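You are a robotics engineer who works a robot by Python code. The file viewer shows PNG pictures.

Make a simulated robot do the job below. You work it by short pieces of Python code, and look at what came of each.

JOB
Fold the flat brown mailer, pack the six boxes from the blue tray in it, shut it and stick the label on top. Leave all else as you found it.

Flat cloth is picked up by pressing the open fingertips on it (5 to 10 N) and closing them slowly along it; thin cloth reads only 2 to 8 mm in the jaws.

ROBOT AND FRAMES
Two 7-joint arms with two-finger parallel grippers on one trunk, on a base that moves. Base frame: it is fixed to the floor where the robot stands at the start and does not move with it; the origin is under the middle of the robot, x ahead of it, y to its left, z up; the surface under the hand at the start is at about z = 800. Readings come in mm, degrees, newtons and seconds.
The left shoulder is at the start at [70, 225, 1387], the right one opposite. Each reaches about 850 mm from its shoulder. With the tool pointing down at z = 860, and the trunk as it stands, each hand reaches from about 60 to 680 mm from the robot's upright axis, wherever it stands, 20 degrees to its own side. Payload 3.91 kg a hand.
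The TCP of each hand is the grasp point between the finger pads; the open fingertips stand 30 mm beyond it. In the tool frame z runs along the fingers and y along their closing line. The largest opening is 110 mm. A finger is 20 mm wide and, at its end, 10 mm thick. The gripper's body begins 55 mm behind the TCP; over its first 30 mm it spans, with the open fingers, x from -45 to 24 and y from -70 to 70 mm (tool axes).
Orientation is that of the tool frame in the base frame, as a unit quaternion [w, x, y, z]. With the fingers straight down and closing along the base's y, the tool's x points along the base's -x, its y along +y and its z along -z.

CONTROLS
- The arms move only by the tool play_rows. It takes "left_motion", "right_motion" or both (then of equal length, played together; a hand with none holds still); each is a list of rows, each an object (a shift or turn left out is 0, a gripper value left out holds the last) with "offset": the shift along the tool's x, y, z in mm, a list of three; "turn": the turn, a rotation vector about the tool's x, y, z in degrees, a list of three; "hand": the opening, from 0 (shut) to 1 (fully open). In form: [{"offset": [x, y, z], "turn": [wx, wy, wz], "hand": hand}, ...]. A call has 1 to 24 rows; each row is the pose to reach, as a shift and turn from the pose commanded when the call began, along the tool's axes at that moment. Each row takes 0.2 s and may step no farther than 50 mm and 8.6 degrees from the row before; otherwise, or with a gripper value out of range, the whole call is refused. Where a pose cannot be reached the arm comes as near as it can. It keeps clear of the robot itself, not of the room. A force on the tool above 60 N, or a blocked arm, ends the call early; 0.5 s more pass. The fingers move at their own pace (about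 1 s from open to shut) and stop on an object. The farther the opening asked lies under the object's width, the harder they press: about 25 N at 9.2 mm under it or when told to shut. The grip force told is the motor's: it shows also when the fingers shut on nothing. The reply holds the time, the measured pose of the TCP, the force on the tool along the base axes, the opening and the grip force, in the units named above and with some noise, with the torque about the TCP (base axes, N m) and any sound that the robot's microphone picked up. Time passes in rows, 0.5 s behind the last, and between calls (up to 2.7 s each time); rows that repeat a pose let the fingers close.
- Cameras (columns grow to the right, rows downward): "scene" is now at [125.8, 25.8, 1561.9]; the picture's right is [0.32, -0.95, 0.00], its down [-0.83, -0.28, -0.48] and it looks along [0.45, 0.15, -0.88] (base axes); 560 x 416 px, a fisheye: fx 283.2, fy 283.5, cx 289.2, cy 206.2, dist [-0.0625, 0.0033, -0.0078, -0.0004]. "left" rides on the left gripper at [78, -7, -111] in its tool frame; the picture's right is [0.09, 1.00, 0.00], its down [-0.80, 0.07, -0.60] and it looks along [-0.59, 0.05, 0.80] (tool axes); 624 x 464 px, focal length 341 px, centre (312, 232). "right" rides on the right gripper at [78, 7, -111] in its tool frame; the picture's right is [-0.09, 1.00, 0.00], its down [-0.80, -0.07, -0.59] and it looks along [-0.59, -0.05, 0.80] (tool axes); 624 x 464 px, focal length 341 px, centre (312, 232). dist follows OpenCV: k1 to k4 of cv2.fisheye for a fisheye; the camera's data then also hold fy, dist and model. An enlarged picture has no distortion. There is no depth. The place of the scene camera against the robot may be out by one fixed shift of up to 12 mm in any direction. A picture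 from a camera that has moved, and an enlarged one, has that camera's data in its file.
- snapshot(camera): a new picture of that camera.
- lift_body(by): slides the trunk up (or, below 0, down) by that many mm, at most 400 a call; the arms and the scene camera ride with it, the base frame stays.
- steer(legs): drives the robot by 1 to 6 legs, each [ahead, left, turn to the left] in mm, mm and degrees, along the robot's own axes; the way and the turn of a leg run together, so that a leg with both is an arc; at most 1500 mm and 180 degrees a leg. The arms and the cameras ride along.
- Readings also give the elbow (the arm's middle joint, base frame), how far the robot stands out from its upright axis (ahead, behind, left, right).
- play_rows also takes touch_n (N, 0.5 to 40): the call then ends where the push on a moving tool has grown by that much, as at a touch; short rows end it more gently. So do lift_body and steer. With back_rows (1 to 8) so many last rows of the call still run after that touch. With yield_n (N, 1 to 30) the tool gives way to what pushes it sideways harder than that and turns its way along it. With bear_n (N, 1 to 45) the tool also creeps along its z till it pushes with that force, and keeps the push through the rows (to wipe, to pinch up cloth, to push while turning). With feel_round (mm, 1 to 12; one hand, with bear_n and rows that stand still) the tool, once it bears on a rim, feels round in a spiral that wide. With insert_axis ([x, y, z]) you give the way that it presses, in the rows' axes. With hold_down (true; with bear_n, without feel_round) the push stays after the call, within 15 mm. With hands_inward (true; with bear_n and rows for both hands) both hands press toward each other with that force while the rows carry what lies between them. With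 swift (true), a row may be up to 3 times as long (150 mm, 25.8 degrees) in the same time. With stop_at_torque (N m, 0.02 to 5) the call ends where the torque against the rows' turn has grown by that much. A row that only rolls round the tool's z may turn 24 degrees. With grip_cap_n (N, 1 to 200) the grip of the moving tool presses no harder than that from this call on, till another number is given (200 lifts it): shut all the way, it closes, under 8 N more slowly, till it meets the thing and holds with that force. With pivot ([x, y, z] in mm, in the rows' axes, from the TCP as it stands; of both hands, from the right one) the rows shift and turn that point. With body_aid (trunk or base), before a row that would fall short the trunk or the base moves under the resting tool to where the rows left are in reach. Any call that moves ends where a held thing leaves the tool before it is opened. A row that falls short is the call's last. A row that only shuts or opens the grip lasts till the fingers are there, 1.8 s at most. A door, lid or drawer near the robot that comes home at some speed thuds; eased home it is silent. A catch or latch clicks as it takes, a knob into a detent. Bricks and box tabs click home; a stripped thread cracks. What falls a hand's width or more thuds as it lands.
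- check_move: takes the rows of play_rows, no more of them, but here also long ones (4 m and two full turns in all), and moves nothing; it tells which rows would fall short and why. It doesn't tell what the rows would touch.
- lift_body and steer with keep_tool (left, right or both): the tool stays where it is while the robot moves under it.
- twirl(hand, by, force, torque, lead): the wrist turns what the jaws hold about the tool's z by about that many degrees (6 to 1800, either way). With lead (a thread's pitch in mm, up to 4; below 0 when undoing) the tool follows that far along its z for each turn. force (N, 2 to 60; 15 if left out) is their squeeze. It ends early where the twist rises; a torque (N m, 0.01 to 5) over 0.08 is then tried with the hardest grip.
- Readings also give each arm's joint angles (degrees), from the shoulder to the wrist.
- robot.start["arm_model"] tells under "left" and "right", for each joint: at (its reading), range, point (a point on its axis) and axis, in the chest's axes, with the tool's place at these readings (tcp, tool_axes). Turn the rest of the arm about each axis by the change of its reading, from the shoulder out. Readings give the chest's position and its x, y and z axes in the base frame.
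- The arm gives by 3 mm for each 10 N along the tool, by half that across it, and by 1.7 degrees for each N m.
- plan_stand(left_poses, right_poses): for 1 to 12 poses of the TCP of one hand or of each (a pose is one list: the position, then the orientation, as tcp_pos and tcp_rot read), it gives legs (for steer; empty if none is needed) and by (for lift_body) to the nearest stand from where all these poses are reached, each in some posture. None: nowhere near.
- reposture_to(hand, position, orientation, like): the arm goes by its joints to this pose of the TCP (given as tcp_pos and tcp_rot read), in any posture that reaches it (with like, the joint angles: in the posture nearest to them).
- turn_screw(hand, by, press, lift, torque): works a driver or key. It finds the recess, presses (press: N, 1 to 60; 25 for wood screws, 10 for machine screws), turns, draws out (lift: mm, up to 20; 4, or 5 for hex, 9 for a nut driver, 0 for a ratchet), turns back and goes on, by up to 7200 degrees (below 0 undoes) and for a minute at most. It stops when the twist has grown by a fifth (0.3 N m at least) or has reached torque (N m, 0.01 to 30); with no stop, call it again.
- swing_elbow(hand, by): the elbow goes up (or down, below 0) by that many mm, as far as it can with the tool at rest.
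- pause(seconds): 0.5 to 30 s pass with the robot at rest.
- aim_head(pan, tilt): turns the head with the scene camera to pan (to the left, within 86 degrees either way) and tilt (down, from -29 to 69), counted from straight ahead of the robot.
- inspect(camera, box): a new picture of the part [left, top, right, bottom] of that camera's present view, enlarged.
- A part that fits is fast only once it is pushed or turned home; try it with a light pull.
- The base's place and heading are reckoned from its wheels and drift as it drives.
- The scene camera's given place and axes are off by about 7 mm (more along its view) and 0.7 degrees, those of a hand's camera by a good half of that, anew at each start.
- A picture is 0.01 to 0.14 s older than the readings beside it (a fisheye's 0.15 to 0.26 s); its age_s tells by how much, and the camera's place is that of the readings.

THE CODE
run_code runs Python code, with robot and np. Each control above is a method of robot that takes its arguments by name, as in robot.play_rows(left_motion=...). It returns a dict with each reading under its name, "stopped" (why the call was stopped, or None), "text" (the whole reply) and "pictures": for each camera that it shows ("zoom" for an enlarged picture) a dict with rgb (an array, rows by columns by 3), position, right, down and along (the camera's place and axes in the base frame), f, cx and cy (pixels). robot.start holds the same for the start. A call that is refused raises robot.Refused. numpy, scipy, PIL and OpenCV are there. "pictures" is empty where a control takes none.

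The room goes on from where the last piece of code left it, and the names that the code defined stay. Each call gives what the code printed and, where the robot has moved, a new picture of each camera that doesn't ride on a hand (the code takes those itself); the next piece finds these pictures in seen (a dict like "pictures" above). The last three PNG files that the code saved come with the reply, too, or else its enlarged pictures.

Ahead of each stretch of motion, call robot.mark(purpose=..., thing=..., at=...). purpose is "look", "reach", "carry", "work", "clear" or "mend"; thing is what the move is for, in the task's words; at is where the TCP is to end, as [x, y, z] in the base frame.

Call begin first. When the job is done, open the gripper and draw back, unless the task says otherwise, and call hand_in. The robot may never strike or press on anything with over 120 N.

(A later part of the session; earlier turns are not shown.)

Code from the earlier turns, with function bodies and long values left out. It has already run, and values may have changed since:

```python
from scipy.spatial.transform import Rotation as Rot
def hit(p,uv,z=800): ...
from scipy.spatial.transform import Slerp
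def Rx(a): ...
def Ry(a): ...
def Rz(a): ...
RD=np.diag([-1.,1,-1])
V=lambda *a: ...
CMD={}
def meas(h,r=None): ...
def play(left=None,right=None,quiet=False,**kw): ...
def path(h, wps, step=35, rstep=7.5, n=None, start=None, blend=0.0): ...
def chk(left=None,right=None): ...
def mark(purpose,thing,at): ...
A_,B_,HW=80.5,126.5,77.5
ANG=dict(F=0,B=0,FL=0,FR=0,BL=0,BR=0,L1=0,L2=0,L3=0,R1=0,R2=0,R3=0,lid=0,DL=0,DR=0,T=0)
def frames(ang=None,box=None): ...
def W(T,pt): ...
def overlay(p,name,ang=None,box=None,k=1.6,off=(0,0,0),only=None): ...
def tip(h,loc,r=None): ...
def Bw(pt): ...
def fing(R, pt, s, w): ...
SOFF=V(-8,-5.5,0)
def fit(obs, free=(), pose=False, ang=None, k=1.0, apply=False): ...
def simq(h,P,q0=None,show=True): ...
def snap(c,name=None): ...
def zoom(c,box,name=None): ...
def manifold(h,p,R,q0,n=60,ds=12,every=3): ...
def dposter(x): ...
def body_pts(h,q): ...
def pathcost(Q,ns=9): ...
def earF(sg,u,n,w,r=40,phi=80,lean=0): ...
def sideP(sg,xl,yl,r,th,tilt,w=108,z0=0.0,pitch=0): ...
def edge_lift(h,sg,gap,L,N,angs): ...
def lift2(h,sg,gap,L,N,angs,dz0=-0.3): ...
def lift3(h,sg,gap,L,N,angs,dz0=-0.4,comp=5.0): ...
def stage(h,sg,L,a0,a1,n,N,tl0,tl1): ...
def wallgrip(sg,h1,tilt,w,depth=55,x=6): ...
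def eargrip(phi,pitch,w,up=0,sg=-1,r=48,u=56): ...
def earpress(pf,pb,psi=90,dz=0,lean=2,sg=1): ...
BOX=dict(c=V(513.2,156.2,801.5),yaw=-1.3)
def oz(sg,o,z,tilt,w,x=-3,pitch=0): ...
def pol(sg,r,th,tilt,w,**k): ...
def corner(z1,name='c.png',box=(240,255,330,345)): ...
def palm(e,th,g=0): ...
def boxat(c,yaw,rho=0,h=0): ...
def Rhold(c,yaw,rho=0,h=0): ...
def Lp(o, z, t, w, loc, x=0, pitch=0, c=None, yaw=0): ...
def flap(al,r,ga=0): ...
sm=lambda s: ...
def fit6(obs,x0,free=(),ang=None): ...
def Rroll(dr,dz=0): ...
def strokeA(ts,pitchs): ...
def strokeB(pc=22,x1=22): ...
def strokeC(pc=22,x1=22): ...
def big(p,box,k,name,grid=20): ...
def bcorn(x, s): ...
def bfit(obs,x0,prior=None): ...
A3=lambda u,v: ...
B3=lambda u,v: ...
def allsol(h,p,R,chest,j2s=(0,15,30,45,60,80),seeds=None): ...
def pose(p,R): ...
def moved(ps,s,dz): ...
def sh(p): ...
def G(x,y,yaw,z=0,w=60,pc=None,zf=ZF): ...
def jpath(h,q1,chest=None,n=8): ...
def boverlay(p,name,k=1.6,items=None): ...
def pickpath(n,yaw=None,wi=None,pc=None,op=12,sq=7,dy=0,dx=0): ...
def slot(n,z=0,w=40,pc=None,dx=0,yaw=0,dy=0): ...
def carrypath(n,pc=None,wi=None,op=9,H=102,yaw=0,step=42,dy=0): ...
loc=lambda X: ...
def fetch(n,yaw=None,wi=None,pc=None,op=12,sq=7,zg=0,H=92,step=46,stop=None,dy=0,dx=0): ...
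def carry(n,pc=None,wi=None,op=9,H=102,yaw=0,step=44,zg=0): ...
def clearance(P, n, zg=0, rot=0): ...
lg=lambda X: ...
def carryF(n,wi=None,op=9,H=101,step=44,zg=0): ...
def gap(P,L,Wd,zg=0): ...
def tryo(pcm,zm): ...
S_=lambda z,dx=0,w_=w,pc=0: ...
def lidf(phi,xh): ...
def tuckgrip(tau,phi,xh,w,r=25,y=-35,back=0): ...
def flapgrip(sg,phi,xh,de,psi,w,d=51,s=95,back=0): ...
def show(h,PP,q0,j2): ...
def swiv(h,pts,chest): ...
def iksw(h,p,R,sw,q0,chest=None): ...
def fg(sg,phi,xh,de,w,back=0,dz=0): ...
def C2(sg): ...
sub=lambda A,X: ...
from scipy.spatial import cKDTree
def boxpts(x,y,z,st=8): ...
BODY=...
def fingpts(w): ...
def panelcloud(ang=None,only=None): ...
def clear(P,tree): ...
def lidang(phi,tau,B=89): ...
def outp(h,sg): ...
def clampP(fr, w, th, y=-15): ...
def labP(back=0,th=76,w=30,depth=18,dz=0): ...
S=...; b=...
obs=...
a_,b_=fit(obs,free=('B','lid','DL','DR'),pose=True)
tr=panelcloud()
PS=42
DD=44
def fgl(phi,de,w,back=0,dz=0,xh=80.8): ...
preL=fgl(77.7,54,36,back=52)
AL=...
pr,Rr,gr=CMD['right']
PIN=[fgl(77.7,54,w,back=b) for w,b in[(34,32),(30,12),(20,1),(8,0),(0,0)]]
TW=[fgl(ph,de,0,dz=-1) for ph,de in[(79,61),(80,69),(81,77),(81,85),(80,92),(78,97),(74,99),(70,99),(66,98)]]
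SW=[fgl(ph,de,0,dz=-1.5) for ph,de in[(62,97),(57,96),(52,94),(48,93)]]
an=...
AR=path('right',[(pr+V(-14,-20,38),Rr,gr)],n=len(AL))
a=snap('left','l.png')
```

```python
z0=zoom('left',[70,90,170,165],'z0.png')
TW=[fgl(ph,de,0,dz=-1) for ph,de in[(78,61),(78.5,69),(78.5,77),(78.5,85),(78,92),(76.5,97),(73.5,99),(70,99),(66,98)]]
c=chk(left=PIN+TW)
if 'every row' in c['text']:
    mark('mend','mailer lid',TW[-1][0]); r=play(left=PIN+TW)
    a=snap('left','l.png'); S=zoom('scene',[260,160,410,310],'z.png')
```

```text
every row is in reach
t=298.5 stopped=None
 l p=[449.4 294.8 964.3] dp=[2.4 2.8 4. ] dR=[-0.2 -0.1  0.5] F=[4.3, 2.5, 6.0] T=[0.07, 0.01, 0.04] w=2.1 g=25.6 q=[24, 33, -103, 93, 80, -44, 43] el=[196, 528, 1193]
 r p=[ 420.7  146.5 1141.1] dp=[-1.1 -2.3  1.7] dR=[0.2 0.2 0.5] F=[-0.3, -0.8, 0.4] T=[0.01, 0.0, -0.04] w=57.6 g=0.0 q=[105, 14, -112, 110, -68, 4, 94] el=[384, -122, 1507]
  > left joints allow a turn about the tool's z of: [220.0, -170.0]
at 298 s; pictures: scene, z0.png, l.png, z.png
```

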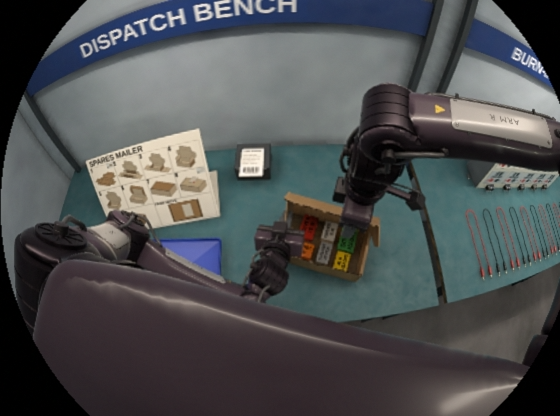

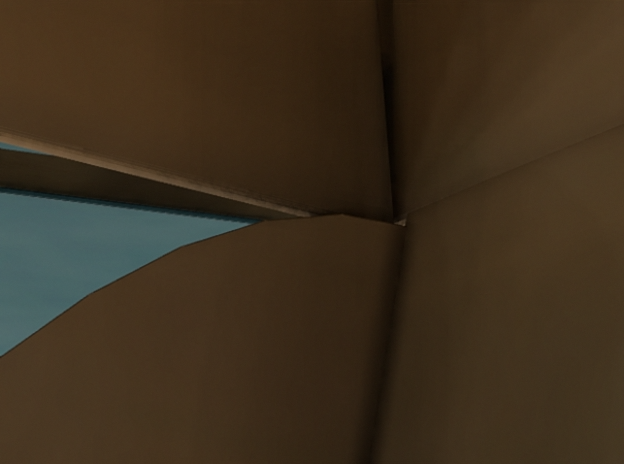

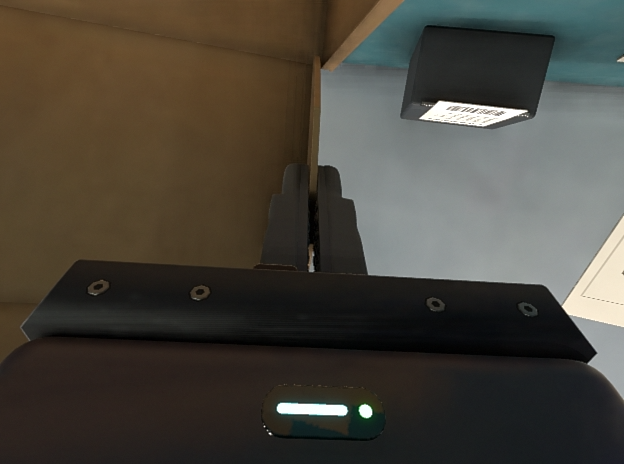

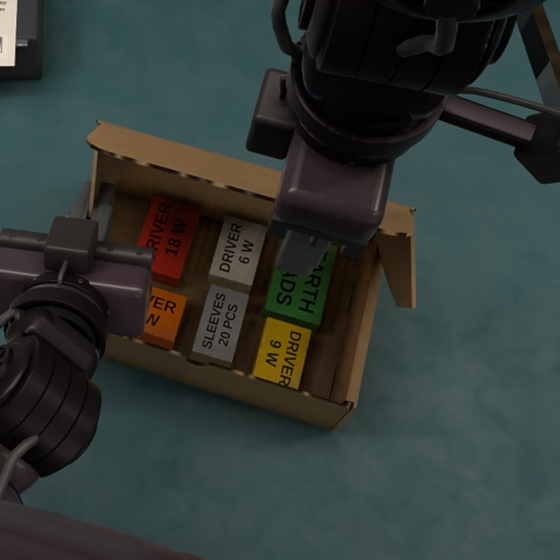

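```python
def pushR(phi,de,gapmm=0,lean=30,d=50,s=102,xh=80.8):
    H,Rl=lidf(phi,xh); Rf=Rl@Rz(90-de); pt=H+Rl@V(0,-116.7,s)+Rf@V(-d,-1.5,0)+V(0,-gapmm,0)
    R=Rz(BOX['yaw'])@Ry(-10)@Rx(lean)@Rz(90)@RD
    return (pt-R@V(-10,0,30),R,0.06)
st=pushR(79,54,14)
AR=path('right',[(V(425,70,1135),Ry(-6)@Rx(10)@Rz(90)@RD,0.3),(st[0]+V(-22,-8,75),Ry(-9)@Rx(24)@Rz(90)@RD,0.06),st],blend=0.6,step=36)
AL=path('left',[fgl(79,98,0,dz=0)],n=5); AL+=[AL[-1]]*(len(AR)-5)
AR+=[pushR(79,de) for de in(62,75,87,96,100)]; AL+=[AL[-1]]*5
for ph in(76,72,67,62,58):
    AR.append(pushR(ph,np.interp(ph,[58,72],[97,100]))); AL.append(fgl(ph,np.interp(ph,[58,72],[96,99]),0,dz=-1))
an=lidang(79,24,90); an.update(DL=98,DR=54); print(len(AR),clear(AR[:-10],panelcloud(an)))
an['DR']=100; print(clear(AR[-6:-5],panelcloud(an,only=('T','lid','R2','R1')))); an=lidang(58,24,90); print(clear(AR[-1:],panelcloud(an,only=('T','lid','R2','R1'))))
c=chk(left=AL,right=AR); simq('right',AR[::3]+AR[-1:])
```

```text
18 [(103, 30), (103, 32), (97, 28), (90, 32), (93, 48), (88, 38), (74, 10), (65, 3)]
[(15, 26)]
[(17, 21)]
every row is in reach
1 [ 423.  115. 1138.] [ 105.   23. -114.  115.  -64.    0.   90.] 0.0 [ 372. -170. 1504.]
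2 [ 449.   31. 1101.] [ 102.   48. -122.  118.  -47.   -4.   64.] 0.0 [ 306. -282. 1470.]
3 [ 485.   -4. 1025.] [  90.   52. -127.  103.  -28.    4.   45.] 0.0 [ 292. -297. 1426.]
4 [486.  30. 991.] [  83.   46. -126.   98.  -22.    4.   45.] 0.0 [ 312. -275. 1401.]
5 [484.  52. 990.] [  82.   44. -125.   98.  -22.    2.   47.] 0.0 [ 321. -264. 1397.]
6 [467.  50. 974.] [  80.   44. -126.   99.  -19.   -0.   46.] 0.0 [ 318. -267. 1388.]
7 [456.  49. 960.] [  78.   44. -127.   99.  -17.   -1.   44.] 0.0 [ 316. -267. 1381.]
at 298 s; pictures: scene
```

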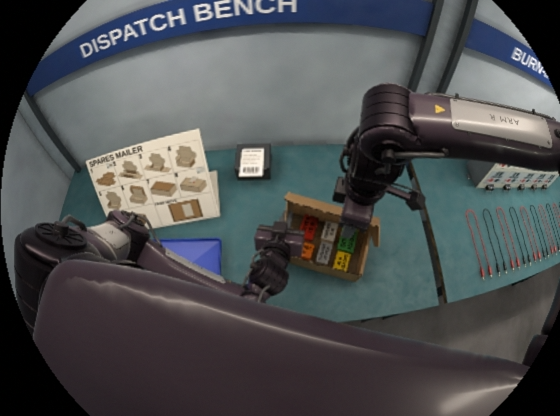

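```python
mark('mend','mailer right side flap',AR[-1][0]); r=play(left=AL,right=AR)
a=snap('left','l.png'); b=snap('right','r.png'); S=zoom('scene',[260,160,410,310],'z.png')
```

```text
t=302.5 stopped=None
 l p=[436.3 293.1 945.2] dp=[ 0.  -1.   0.6] dR=[0.2 0.2 0.1] F=[2.5, 1.1, 1.3] T=[0.24, 0.06, 0.11] w=2.1 g=24.7 q=[13, 30, -94, 84, 80, -27, 42] el=[154, 513, 1175]
 r p=[456.3  44.7 958.1] dp=[ 0.1 -3.9 -1.7] dR=[0.  0.2 0.2] F=[0.2, -2.1, -0.4] T=[-0.07, 0.0, -0.01] w=7.0 g=0.1 q=[75, 46, -122, 100, -20, -2, 42] el=[307, -275, 1371]
  > left joints allow a turn about the tool's z of: [210.0, -170.0]
  > right joints allow a turn about the tool's z of: [150.0, -220.0]
at 302 s; pictures: scene, l.png, r.png, z.png
```

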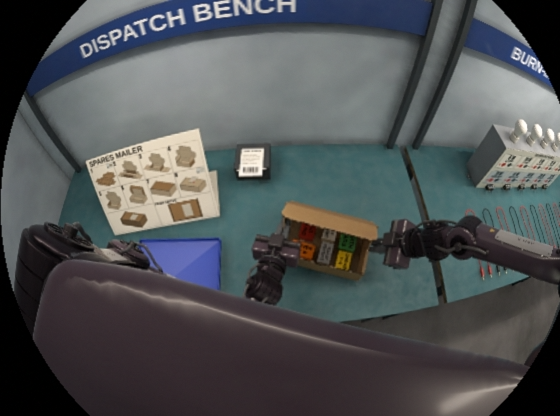

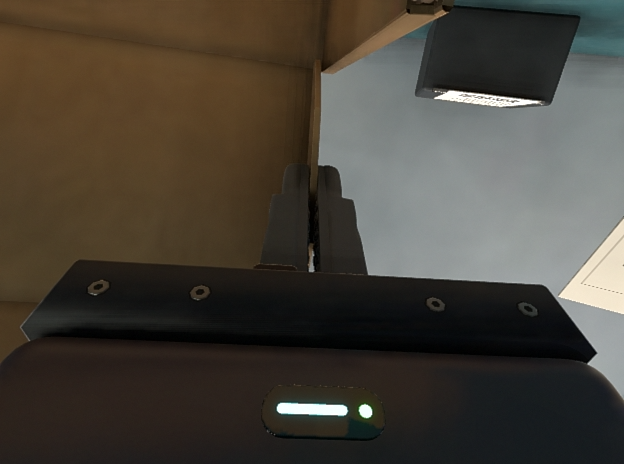

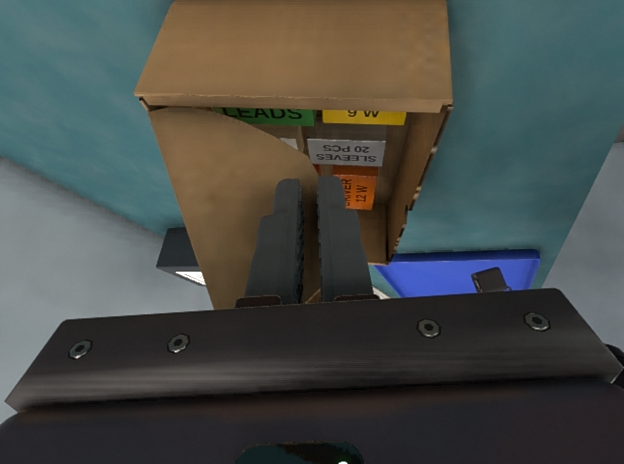

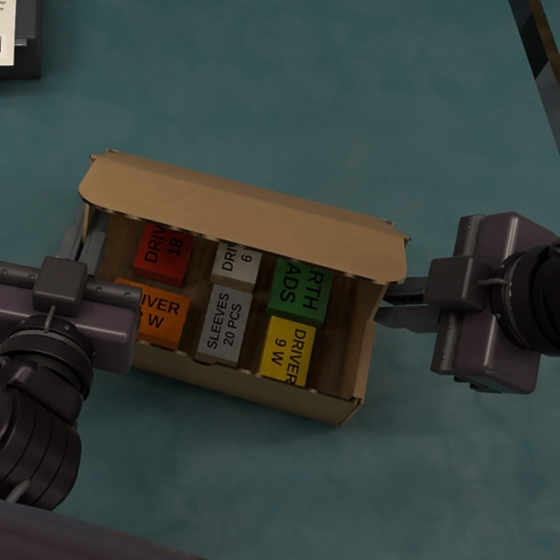

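```python
ANG.update(lidang(58,24,89)); ANG.update({'DL':96,'DR':95})
obs=[(S,'base',(-A_-1.5,-B_-1.5,-1.5),(337,425)),(S,'lid',(157.5,116.7,0),(91,156)),(S,'lid',(157.5,-116.7,0),(410,240)),(S,'T',(70.5,92,0),(91,205)),(S,'T',(70.5,-92,0),(378,281)),
(b,'R1',(78.5,-80.5,-1.5),(453,102)),(b,'R1',(78.5,80.5,-1.5),(135,95)),(b,'DR',(68,69,0),(313,160)),(b,'F',(HW,-124.7,0),(391,263)),(a,'L1',(78.5,80.5,-1.5),(452,10)),(a,'L1',(78.5,-80.5,-1.5),(330,74))]
a_,b_=fit(obs,free=('B','lid','T','DR'),pose=True)
overlay(S,'o.png',ang=a_,box=b_,off=SOFF,k=1.8); overlay(b,'o2.png',ang=a_,box=b_,k=1.5)
```

```text
{'B': np.float64(94.5), 'lid': np.float64(24.1), 'T': np.float64(24.9), 'DR': np.float64(91.0)} [476.8 184.2 801.5] yaw 2.04 res mm [ 0.9  4.5 -0.5  0.   0.5  0.2  5.9  0.8  0.2  0.4 -3.6  1.4  2.3  1.
  0.4 -0.  -2.8  2.5 -1.   0.5  3.7 -1.2]
at 302 s; pictures: o.png, o2.png
```

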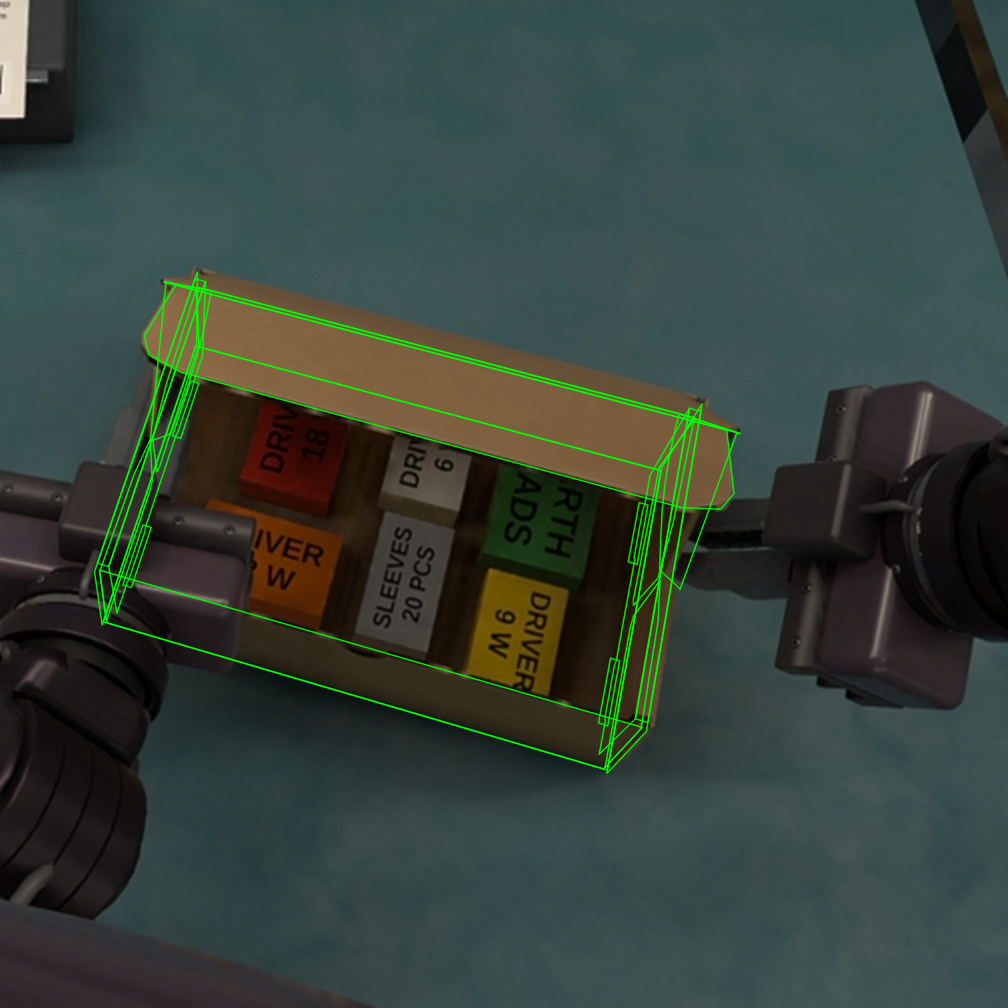

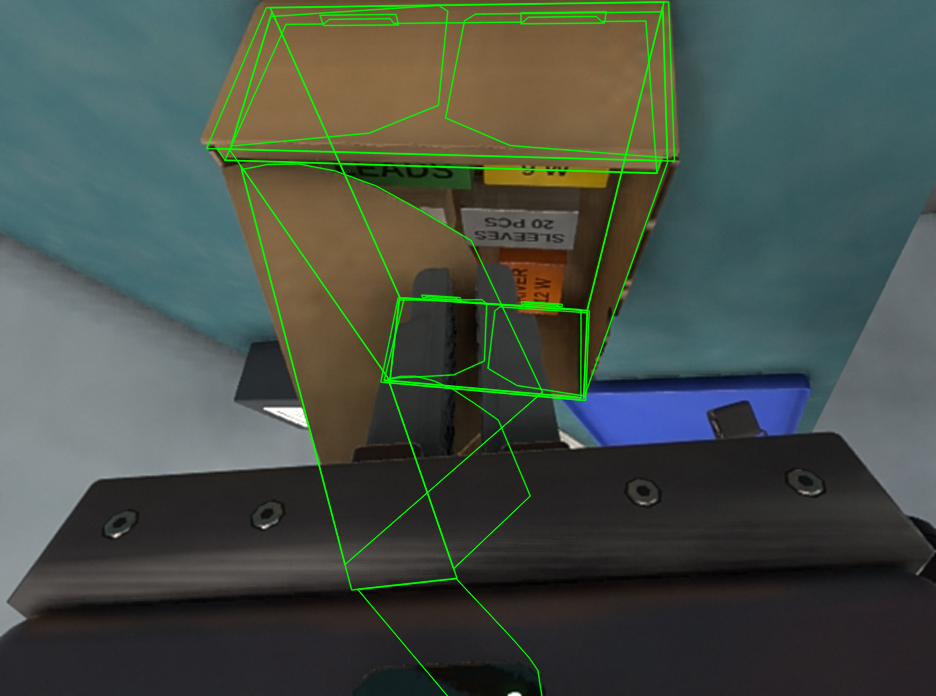

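```python
AL=[];AR=[]
for ph in(55,51,48,46):
    AR.append(pushR(ph,np.interp(ph,[46,58],[99,99]))); AL.append(fgl(ph,np.interp(ph,[46,58],[94,96]),0,dz=-1))
OLD=dict(BOX); BOX.update(b_)
top=clampP((-68,252),57,4,y=-35)
p,R,g=AR[-1]
AR2=path('right',[(p+V(0,-20,14),R,g),(p+V(0,-22,110),Ry(-7)@Rx(20)@Rz(91)@RD,0.3),(top[0]+V(0,-75,14),Ry(-5)@Rx(7)@Rz(92)@RD,top[2]),top],start=AR[-1],blend=0.5,step=36)
an=lidang(49,25,91); print(len(AR2),clear(AR2,panelcloud(an)))
AR+=AR2; AL+=[AL[-1]]*len(AR2)
c=chk(left=AL,right=AR)
if 'every row' in c['text'] and min(x[1] for x in clear(AR2,panelcloud(an)))>8:
    mark('work','mailer lid',AR[-1][0]); r=play(left=AL,right=AR)
    a=snap('left','l.png'); b=snap('right','r.png'); S=zoom('scene',[260,160,410,310],'z.png')
```

```text
8 [(37, 10), (57, 13), (74, 18), (93, 18), (109, 27), (119, 36), (113, 31), (109, 26)]
every row is in reach
t=306.0 stopped=None
 l p=[425.  296.6 919.7] dp=[0.2 0.4 1. ] dR=[ 0.2  0.1 -0.2] F=[1.6, -2.0, 0.5] T=[0.28, 0.01, 0.0] w=2.1 g=25.1 q=[4, 20, -85, 64, 82, -6, 49] el=[117, 467, 1152]
 r p=[ 438.3  146.5 1087.8] dp=[ 1.8 -1.3  2.4] dR=[0.3 0.2 0.3] F=[-0.4, 0.1, -0.5] T=[0.02, 0.02, 0.0] w=57.4 g=0.0 q=[95, 14, -112, 102, -68, -4, 85] el=[391, -118, 1454]
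  > left joints allow a turn about the tool's z of: [220.0, -170.0]
  > right joints allow a turn about the tool's z of: [90.0, -280.0]
at 306 s; pictures: scene, l.png, r.png, z.png
```

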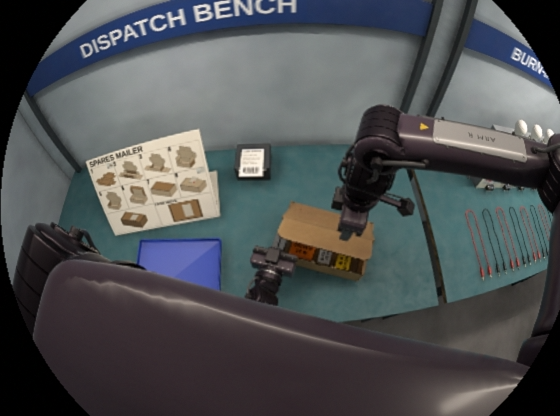

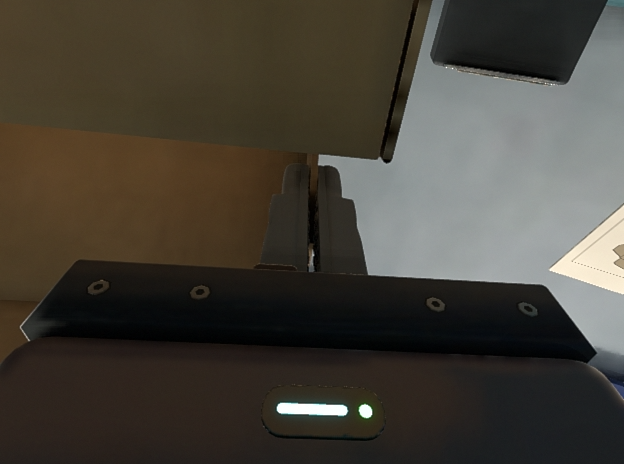

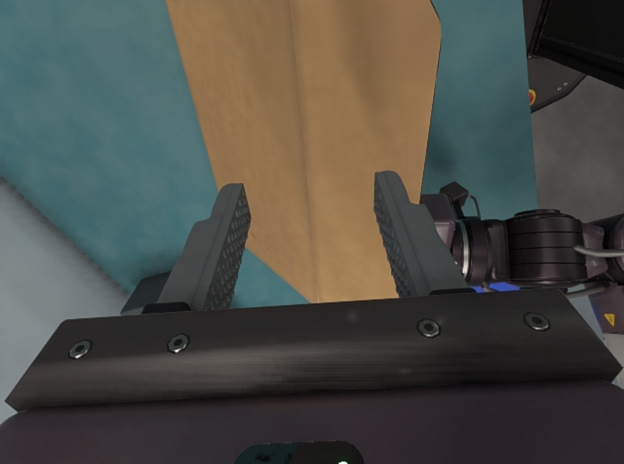

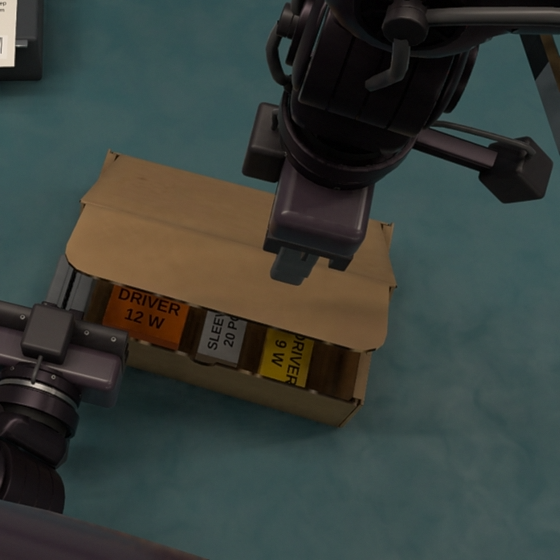

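```python
ANG.update(lidang(49,25,91))
obs=[(S,'base',(-A_-1.5,-B_-1.5,-1.5),(339,427)),(S,'lid',(157.5,116.7,0),(81,201)),(S,'lid',(157.5,-116.7,0),(396,286)),(S,'lid',(0,116.7,0),(119,155)),(S,'lid',(0,-116.7,0),(383,224)),(S,'T',(70.5,-92,0),(362,352)),(S,'T',(70.5,92,0),(80,273)),
(b,'T',(70.5,-92,0),(441,27)),(a,'F',(HW,-124.7,-1.5),(380,159))]
a_,b_=fit(obs,free=('B','lid','T'),pose=True)
overlay(S,'o.png',ang=a_,box=b_,off=SOFF,k=1.8,only=('base','F','lid','T','B')); overlay(b,'o2.png',ang=a_,box=b_,k=1.5,only=('lid','T'))
f_=frames(a_,b_); lc=lambda X: Rz(-b_['yaw'])@(X-b_['c'])
print('crease',lc(W(f_['T'],(0,-35,0))),'tip',lc(W(f_['T'],(70.5,-35,0))),'hinge',lc(W(f_['lid'],(0,0,0))))
```

```text
{'B': np.float64(92.2), 'lid': np.float64(40.9), 'T': np.float64(23.6)} [479.4 183.7 801.5] yaw 1.91 res mm [ 0.3  1.5  0.9  1.1  1.1  2.   1.5  1.8 -3.7  1.3 -3.5  0.   5.1  1.6
 -4.5  3.7 -1.8 -2.3]
crease [-29.9 -35.  192.6] tip [-94.6 -35.  220.6] hinge [77.6 -0.  77.4]
at 306 s; pictures: o.png, o2.png
```

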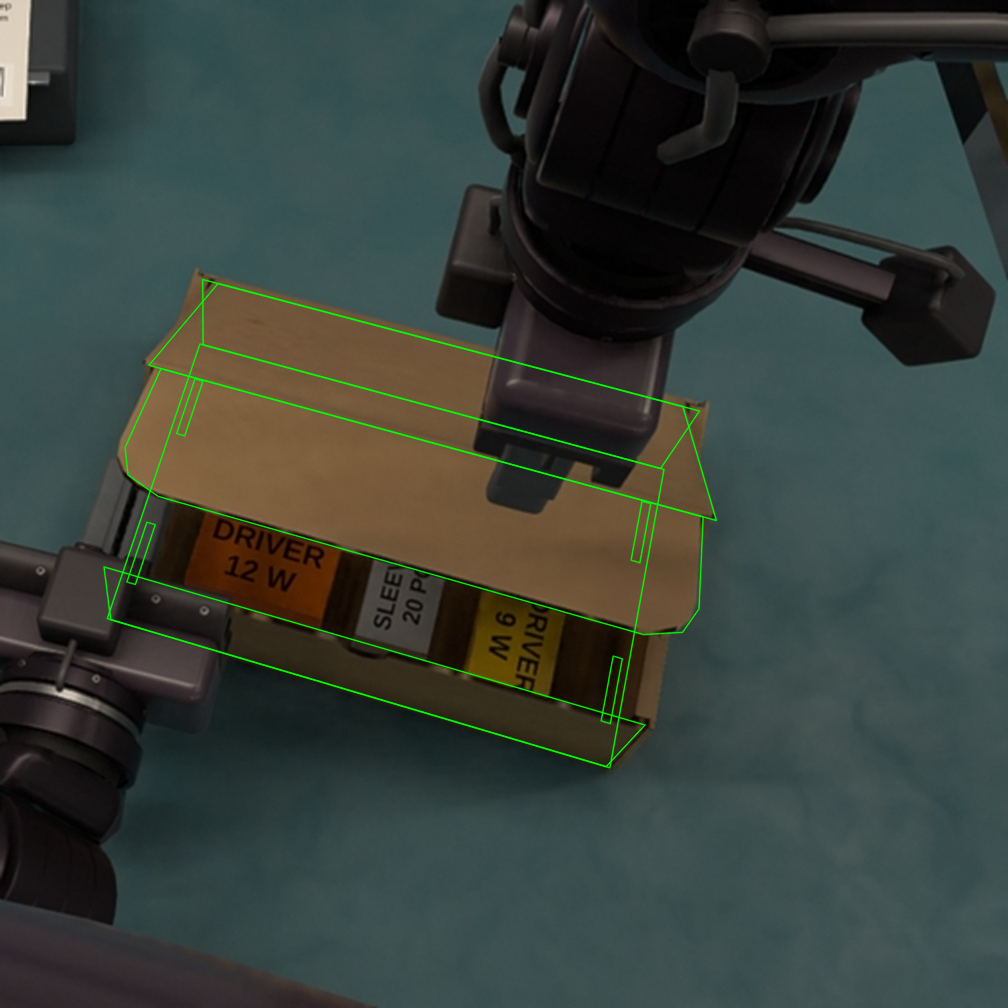

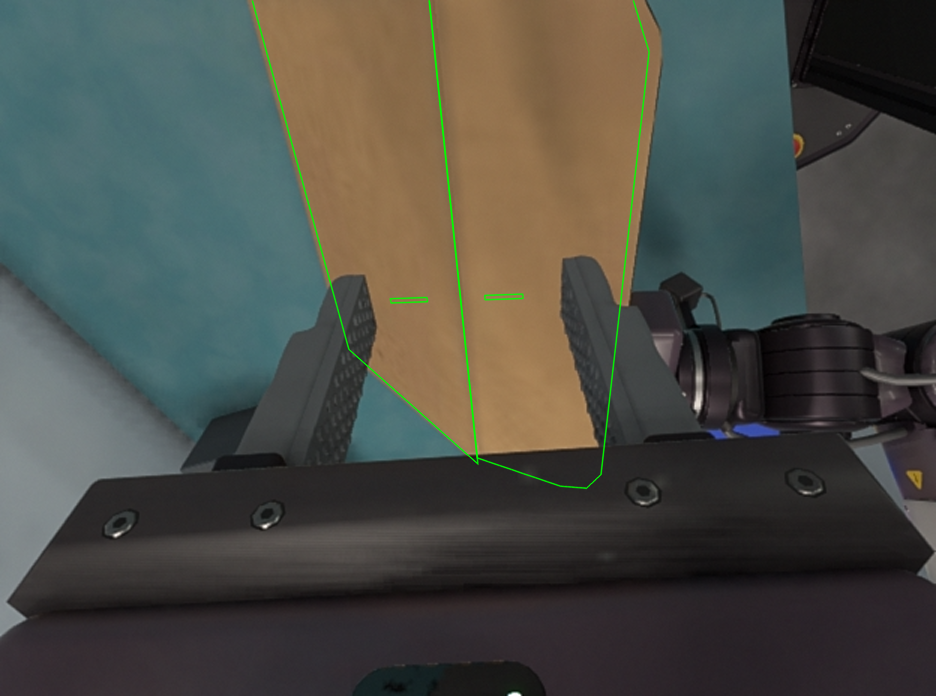

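```python
BOX.update(b_); ANG.update(a_)
from scipy.optimize import brentq
def clampS(phi,tau,r,w,xh=78.5,th=None,y=-35,show=False):
    ph=np.radians(phi); al=np.radians(phi-tau)
    C=np.array([xh-157.5*np.cos(ph),77.5+157.5*np.sin(ph)]); t=np.array([-np.cos(al),np.sin(al)]); nt=np.array([np.sin(al),np.cos(al)]); nl=np.array([np.sin(ph),np.cos(ph)])
    fr=C+r*t+1.5*nt
    g=lambda a: (fr+w*np.array([np.cos(a),np.sin(a)])-C)@nl-1.5
    if th is None: th=np.degrees(brentq(g,-0.3,1.0))
    else:
        s=np.sin(al+np.radians(th))
        if s>0: fr=fr+nt*7*s
    if show: print('phi',phi,'tau',tau,'front',np.round(fr),'th %.1f'%th,'rear gap %.1f'%g(np.radians(th)),'tuck tip',np.round(C+70.5*t,1))
    return clampP(fr,w,th,y)
K1=[(47,20,48,57,4),(47,31,48,57,5),(47,42,48,57,7),(47,53,48,57,10),(47,63,48,57,13),(47,72,48,57,16),(47,80,48,57,19)]
P=[clampS(ph,ta,r_,w,th=th,show=True) for ph,ta,r_,w,th in K1]
for k in[(47,80,48,57),(47,88,47,57),(41,95,46,57),(36,101,45,57),(31,106,44,57),(27,109,43,57),(22,106,41,57),(17,103,37,57)]: clampS(*k,show=True)
```

```text
phi 47 tau 20 front [-69. 219.] th 4.0 rear gap 31.2 tuck tip [-91.7 224.7]
phi 47 tau 31 front [-74. 210.] th 5.0 rear gap 22.1 tuck tip [-96.7 212.1]
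phi 47 tau 42 front [-76. 200.] th 7.0 rear gap 14.7 tuck tip [-99.1 198.8]
phi 47 tau 53 front [-77. 190.] th 10.0 rear gap 9.2 tuck tip [-99.  185.3]
phi 47 tau 63 front [-75. 181.] th 13.0 rear gap 5.8 tuck tip [-96.7 173.3]
phi 47 tau 72 front [-73. 174.] th 16.0 rear gap 4.1 tuck tip [-92.8 162.9]
phi 47 tau 80 front [-70. 168.] th 19.0 rear gap 3.6 tuck tip [-88.  154.3]
phi 47 tau 80 front [-70. 168.] th 11.3 rear gap 0.0 tuck tip [-88.  154.3]
phi 47 tau 88 front [-65. 163.] th 11.2 rear gap 0.0 tuck tip [-82.1 146.4]
phi 41 tau 95 front [-69. 144.] th 15.4 rear gap 0.0 tuck tip [-81.8 123.8]
phi 36 tau 101 front [-69. 130.] th 17.7 rear gap -0.0 tuck tip [-78.7 106.2]
phi 31 tau 106 front [-69. 117.] th 19.9 rear gap -0.0 tuck tip [-74.8  90.5]
phi 27 tau 109 front [-69. 107.] th 21.4 rear gap 0.0 tuck tip [-71.6  79.2]
phi 22 tau 106 front [-73.  96.] th 24.5 rear gap -0.0 tuck tip [-74.9  66.4]
phi 17 tau 103 front [-76.  87.] th 24.7 rear gap 0.0 tuck tip [-77.   53.2]
at 306 s; pictures: none, as the robot has not moved
```

```python
K1=[(47,20,48,57,4),(47,30,48,57,5),(47,40,48,57,6),(47,50,48,57,7.5),(47,60,48,57,9),(47,69,48,57,10.5),(47,77,48,57,11.5),(47,84,47,57,11.7),(47,88,47,57,11.5)]
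P=[clampP((-68,234),57,4,y=-35)]+[clampS(ph,ta,r_,w,th=th,show=True) for ph,ta,r_,w,th in K1]
pl,Rl_=meas('left'); Lc=cKDTree(np.vstack([pl+BODY@Rl_.T])); print('hand gap',min(Lc.query(p+BODY@R.T)[0].min() for p,R,g in P))
c=chk(right=P)
if 'every row' in c['text']:
    mark('work','mailer front flap',P[-1][0]); r=play(right=P)
    a=snap('left','l.png'); b=snap('right','r.png'); S=zoom('scene',[260,160,410,310],'z.png')
```

```text
phi 47 tau 20 front [-69. 219.] th 4.0 rear gap 31.2 tuck tip [-91.7 224.7]
phi 47 tau 30 front [-74. 211.] th 5.0 rear gap 23.0 tuck tip [-96.3 213.3]
phi 47 tau 40 front [-76. 202.] th 6.0 rear gap 15.5 tuck tip [-98.9 201.3]
phi 47 tau 50 front [-77. 192.] th 7.5 rear gap 9.5 tuck tip [-99.3 189. ]
phi 47 tau 60 front [-76. 183.] th 9.0 rear gap 4.9 tuck tip [-97.6 176.8]
phi 47 tau 69 front [-74. 176.] th 10.5 rear gap 2.3 tuck tip [-94.3 166.3]
phi 47 tau 77 front [-71. 170.] th 11.5 rear gap 0.7 tuck tip [-90.  157.4]
phi 47 tau 84 front [-67. 166.] th 11.7 rear gap 0.6 tuck tip [-85.2 150.3]
phi 47 tau 88 front [-65. 163.] th 11.5 rear gap 0.2 tuck tip [-82.1 146.4]
hand gap 107.99987341429399
every row is in reach
t=308.4 stopped=None
 l p=[424.6 296.2 919.3] dp=[-0.2  0.   0.6] dR=[ 0.2 -0.1 -0. ] F=[0.7, -0.4, 0.3] T=[0.25, -0.04, 0.09] w=2.1 g=24.8 q=[4, 20, -85, 64, 82, -6, 49] el=[120, 467, 1147]
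 r p=[ 437.   146.3 1000.5] dp=[-0.2 -1.   0.9] dR=[-0.1  0.5 -0.1] F=[-1.2, -2.0, 5.2] T=[-0.03, 0.18, 0.02] w=57.4 g=0.4 q=[86, 10, -120, 98, -59, -19, 85] el=[391, -108, 1409]
  > right joints allow a turn about the tool's z of: [100.0, -270.0]
at 308 s; pictures: scene, l.png, r.png, z.png
```

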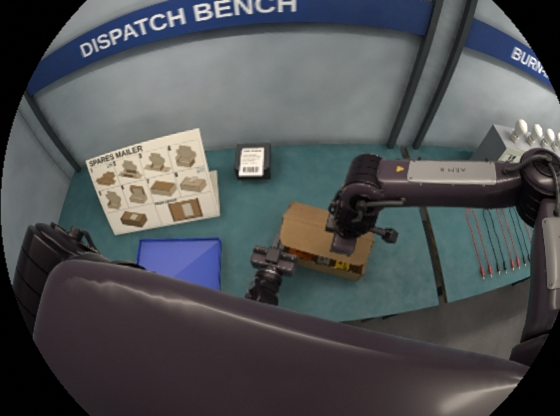

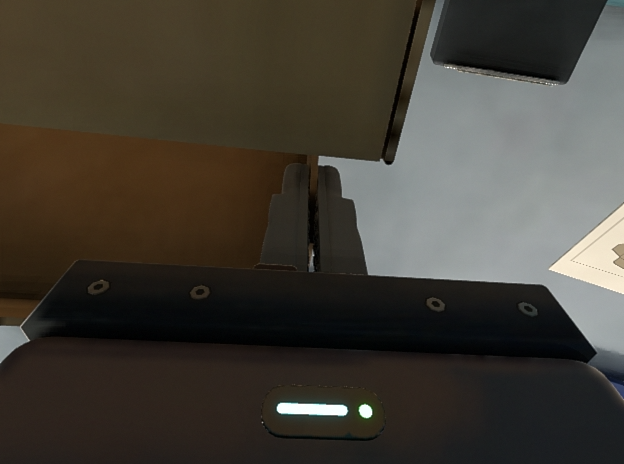

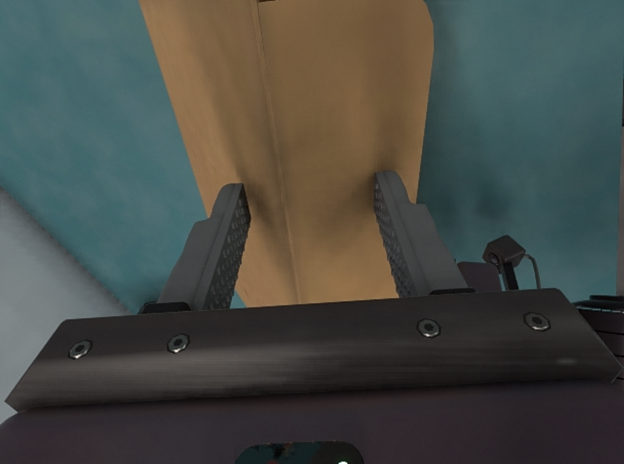

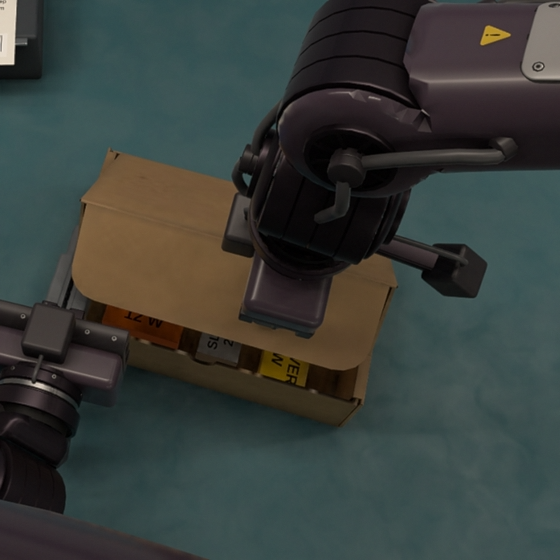

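```python
p,R,g=CMD['left']; ax_=-R[:,2]
AL=[(p,R,0.17)]+[(p+ax_*k+V(0,y,z),R,0.17) for k,y,z in((10,0,0),(32,0,0),(50,2,0),(56,22,2))]
Lw=(V(392,425,945),Rz(8)@Ry(-76)@Rz(22)@RD,0.25)
AL+=path('left',[Lw],start=AL[-1],n=6)
K2=[(45,90,47,57),(42,94,46,57),(39,98,46,57),(36,102,45,57),(33,105,44.5,57),(31,107,44,57)]
AR=[CMD['right']]*5; AR=[(x[0],x[1],x[2]) for x in AR]+[clampS(*k,show=True) for k in K2]
an=lidang(47,88,92); an.update(DL=90,DR=90); print(clear(AL,panelcloud(an)))
c=chk(left=AL,right=AR)
if 'every row' in c['text']:
    mark('work','mailer front flap',AR[-1][0]); r=play(left=AL,right=AR)
    a=snap('left','l.png'); b=snap('right','r.png'); S=zoom('scene',[260,190,380,310],'z.png')
```

```text
phi 45 tau 90 front [-67. 157.] th 13.3 rear gap 0.0 tuck tip [-82.7 139. ]
phi 42 tau 94 front [-68. 148.] th 14.4 rear gap 0.0 tuck tip [-81.9 127.3]
phi 39 tau 98 front [-69. 138.] th 17.0 rear gap -0.0 tuck tip [-80.2 116.2]
phi 36 tau 102 front [-69. 130.] th 17.5 rear gap 0.0 tuck tip [-77.6 105.7]
phi 33 tau 105 front [-69. 121.] th 18.9 rear gap 0.0 tuck tip [-75.4  96.2]
phi 31 tau 107 front [-69. 116.] th 19.6 rear gap -0.0 tuck tip [-73.6  90.2]
[(19, 5), (28, 5), (50, 5), (68, 13), (73, 15), (67, 19), (61, 33), (60, 48), (61, 62), (66, 78), (77, 95)]
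every row is in reach
t=311.5 stopped=None
 l p=[390.2 427.5 944.5] dp=[-1.8  2.5 -0.5] dR=[-0.2 -0.   0. ] F=[-0.1, 0.2, -0.1] T=[0.02, -0.02, 0.03] w=27.2 g=0.1 q=[-20, 40, -54, 93, 63, -2, 62] el=[22, 560, 1206]
 r p=[427.2 145.8 957.4] dp=[-1.6 -1.2  1.8] dR=[-0.1  0.5  0.5] F=[-2.9, -0.8, 3.7] T=[-0.05, 0.12, 0.02] w=58.4 g=2.7 q=[82, 7, -127, 97, -52, -31, 86] el=[392, -88, 1385]
  > left joints allow a turn about the tool's z of: [240.0, -150.0]
  > right joints allow a turn about the tool's z of: [280.0, -270.0]
at 311 s; pictures: scene, l.png, r.png, z.png
```

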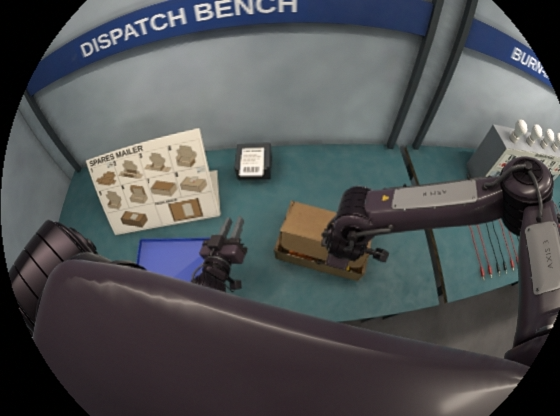

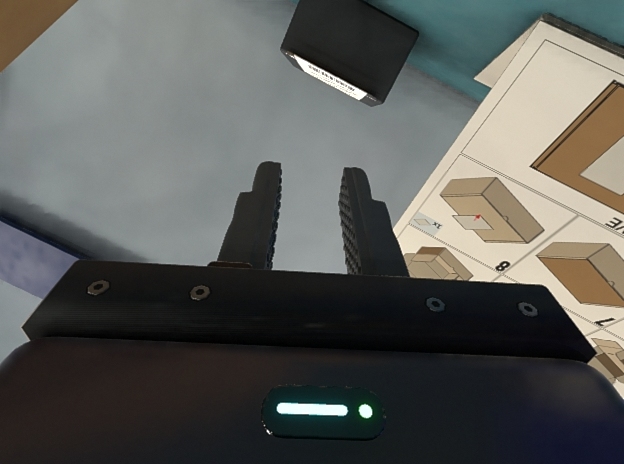

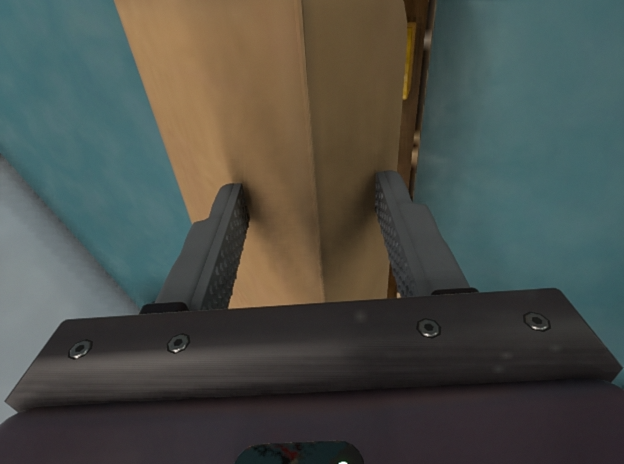

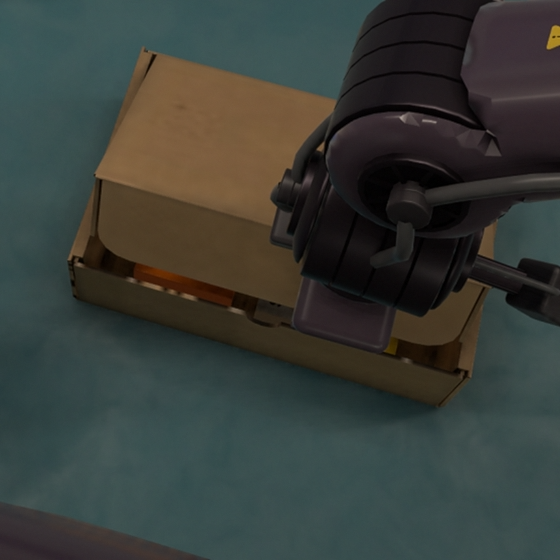

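```python
ANG.update(lidang(31,106,90)); ANG.update(DL=90,DR=90)
zb=zoom('right',[340,0,460,180],'zb.png')
obs=[(S,'base',(-A_-1.5,-B_-1.5,-1.5),(438,408)),(S,'base',(-A_-1.5,B_+1.5,-1.5),(74,297)),(S,'lid',(157.5,116.7,-1),(96,175)),(S,'lid',(0,116.7,-1),(157,55)),(S,'F',(HW,124.7,0),(467,374)),(S,'F',(HW,-124.7,0),(74,259)),(S,'T',(70.5,92,0),(126,258)),(S,'T',(70.5,-92,0),(430,346))]
a_,b_=fit(obs,free=('B','lid','T','F'),pose=True)
overlay(b,'o2.png',ang=a_,box=b_,k=1.5,only=('lid','T','F'))
# ray planes from the hand camera
lc=lambda X: Rz(-b_['yaw'])@(X-b_['c'])
print('cam',lc(b['position']))
print('front wall inner top',[np.round(lc(hit(b,uv,879)),1) for uv in[(426,40),(413,150)]])
print('tuck edge at z',[[np.round(lc(hit(b,uv,z)),1) for uv in[(406,40),(399,150)]] for z in(888,894)])
```

```text
{'B': np.float64(93.4), 'lid': np.float64(53.2), 'T': np.float64(105.3), 'F': np.float64(89.7)} [479.9 183.5 801.5] yaw 1.87 res mm [ 2.2 -0.3  1.5  1.4  0.8 -1.5  0.8  1.5 -1.1 -0.2  1.7  0.6  0.6  0.6
 -6.4 -1.2]
cam [ -94.6 -115.1  252.3]
front wall inner top [array([-84.7, -90.1,  77.5]), array([-84. , -39.4,  77.5])]
tuck edge at z [[array([-77.2, -91.7,  86.5]), array([-77.8, -42.9,  86.5])], [array([-77.8, -92.5,  92.5]), array([-78.4, -45.5,  92.5])]]
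at 311 s; pictures: zb.png, o2.png
```

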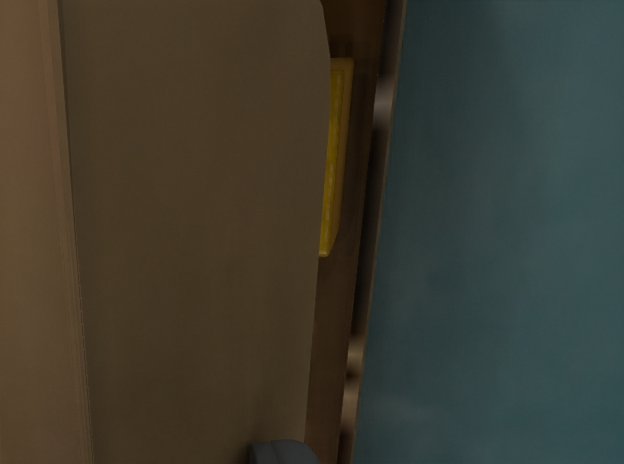

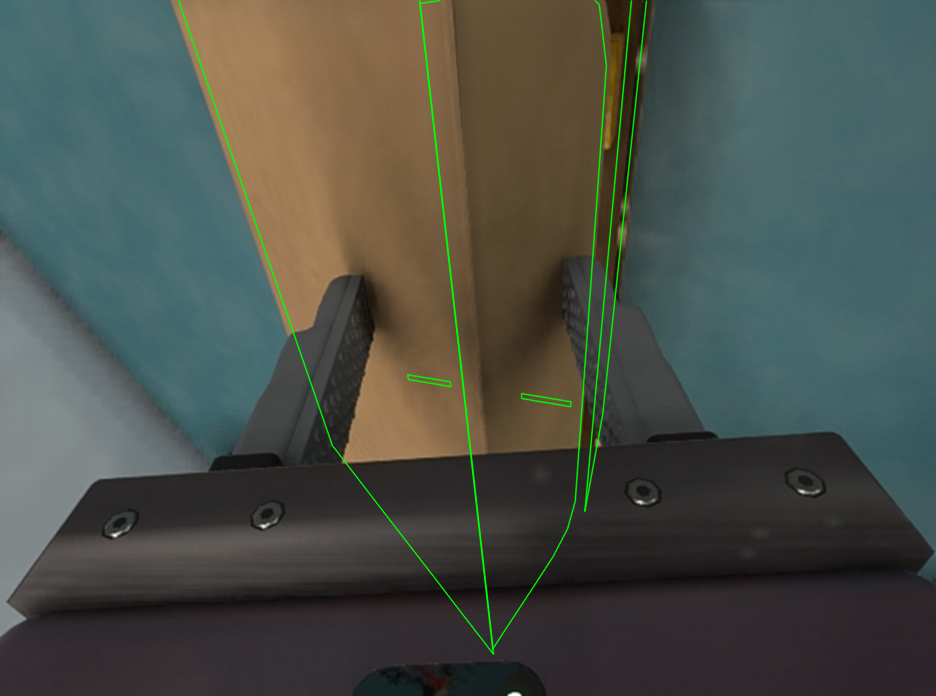

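```python
P=[clampS(*k,show=True) for k in[(29,108,43.5,57),(26.5,108,43,57),(24,107,42,57),(21,105,40,57)]]
p,R,g=P[-1]; s_=1 if R[0,1]>0 else -1
lc=lambda X: Rz(-BOX['yaw'])@(X-BOX['c']); rt=lc(p+R@V(0,s_*57/2,30)); print('rear tip',rt)
def rearP(x,z,w,th,y=-35):
    R=Rz(BOX['yaw'])@Ry(-th)@Rz(90)@RD; return fing(R,Bw((x,y,z)),s_,w)
def onlid(phi,s,dz=0): 
    ph=np.radians(phi); return 78.5-s*np.cos(ph)+1.5*np.sin(ph),77.5+s*np.sin(ph)+1.5*np.cos(ph)+dz
s0=np.hypot(78.5-rt[0],rt[2]-77.5); print(s0)
for phi,s,w,th,dz in[(20,s0+2,64,18,0),(18,s0+6,70,11,0),(15,s0+11,72,5,0),(11,s0+16,72,2,-0.5),(7,s0+20,72,2,-1),(3.5,s0+22,72,2,-1.5),(1,s0+23,72,2,-2),(-0.7,s0+23,72,2,-2.5),(-0.7,s0+23,72,2,-2.5)]:
    P.append(rearP(*onlid(phi,s,dz),w,th))
for p,R,g in P: print(np.round(lc(p+R@V(0,s_*g*55,30)))[[0,2]],np.round(lc(p+R@V(0,-s_*g*55,30)))[[0,2]],end=' | ')
c=chk(right=P)
if 'every row' in c['text']:
    mark('work','mailer lid',P[-1][0]); r=play(right=P)
    print('rear tip',lc(tip('right',(0,s_*36,30))))
    b=snap('right','r.png'); S=zoom('scene',[260,190,380,310],'z.png')
```

```text
phi 29 tau 108 front [-69. 111.] th 20.5 rear gap 0.0 tuck tip [-72.7  84.7]
phi 26.5 tau 108 front [-70. 105.] th 22.3 rear gap 0.0 tuck tip [-72.9  78.1]
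phi 24 tau 107 front [-72. 100.] th 23.6 rear gap 0.0 tuck tip [-74.   71.6]
phi 21 tau 105 front [-74.  94.] th 24.3 rear gap -0.0 tuck tip [-75.9  63.8]
rear tip [-22.3 -35.  117.8]
108.52279185823532
[-16. 131.] [-69. 111.] | [-18. 127.] [-70. 105.] | [-20. 123.] [-72. 100.] | [-22. 118.] [-74.  94.] | [-25. 117.] [-86.  97.] | [-30. 114.] [-99. 101.] | [-37. 110.] [-108.  104.] | [-43. 102.] [-115.  100.] | [-49.  94.] [-121.   91.] | [-52.  85.] [-124.   83.] | [-53.  79.] [-125.   77.] | [-53.  75.] [-125.   72.] | [-53.  75.] [-125.   72.] | every row is in reach
t=314.4 stopped=None
 l p=[390.6 427.  944.5] dp=[-1.4  2.  -0.5] dR=[-0.1 -0.2  0.1] F=[0.0, -0.5, 0.2] T=[0.0, 0.0, 0.01] w=27.2 g=0.1 q=[-20, 40, -54, 93, 63, -2, 62] el=[28, 562, 1207]
 r p=[388.7 145.6 908.5] dp=[-1.9 -0.2  3.4] dR=[-0.   0.1  0. ] F=[0.6, -0.5, 2.5] T=[0.0, -0.08, 0.01] w=72.5 g=0.2 q=[73, 8, -123, 86, -54, -17, 77] el=[378, -92, 1340]
  > right joints allow a turn about the tool's z of: [280.0, -260.0]
rear tip [-54.9 -35.1  78.2]
at 314 s; pictures: scene, r.png, z.png
```

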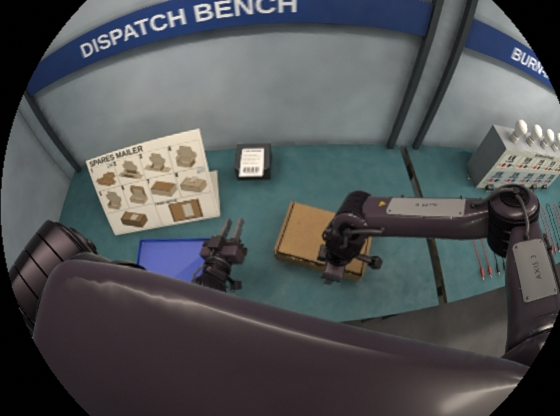

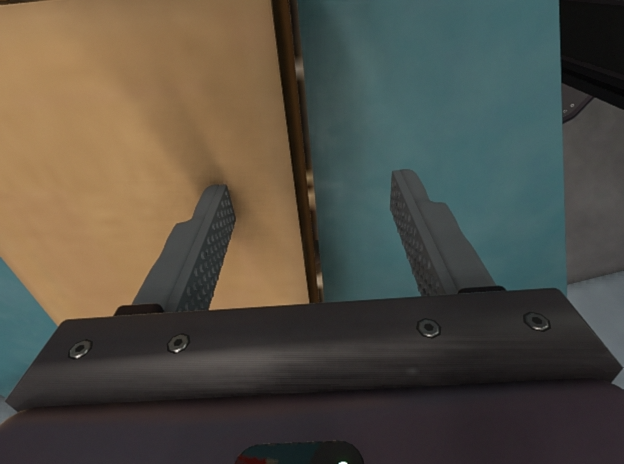

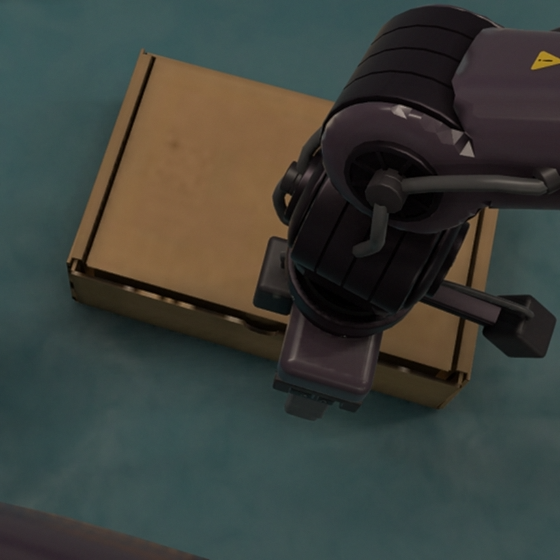

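```python
PZ=zoom('scene',[160,188,212,234],'pz.png'); LB5=zoom('left',[265,10,425,130],'lb5.png'); LB6=zoom('scene',[228,137,278,187],'lb6.png')
```

```text
at 314 s; pictures: pz.png, lb5.png, lb6.png
```

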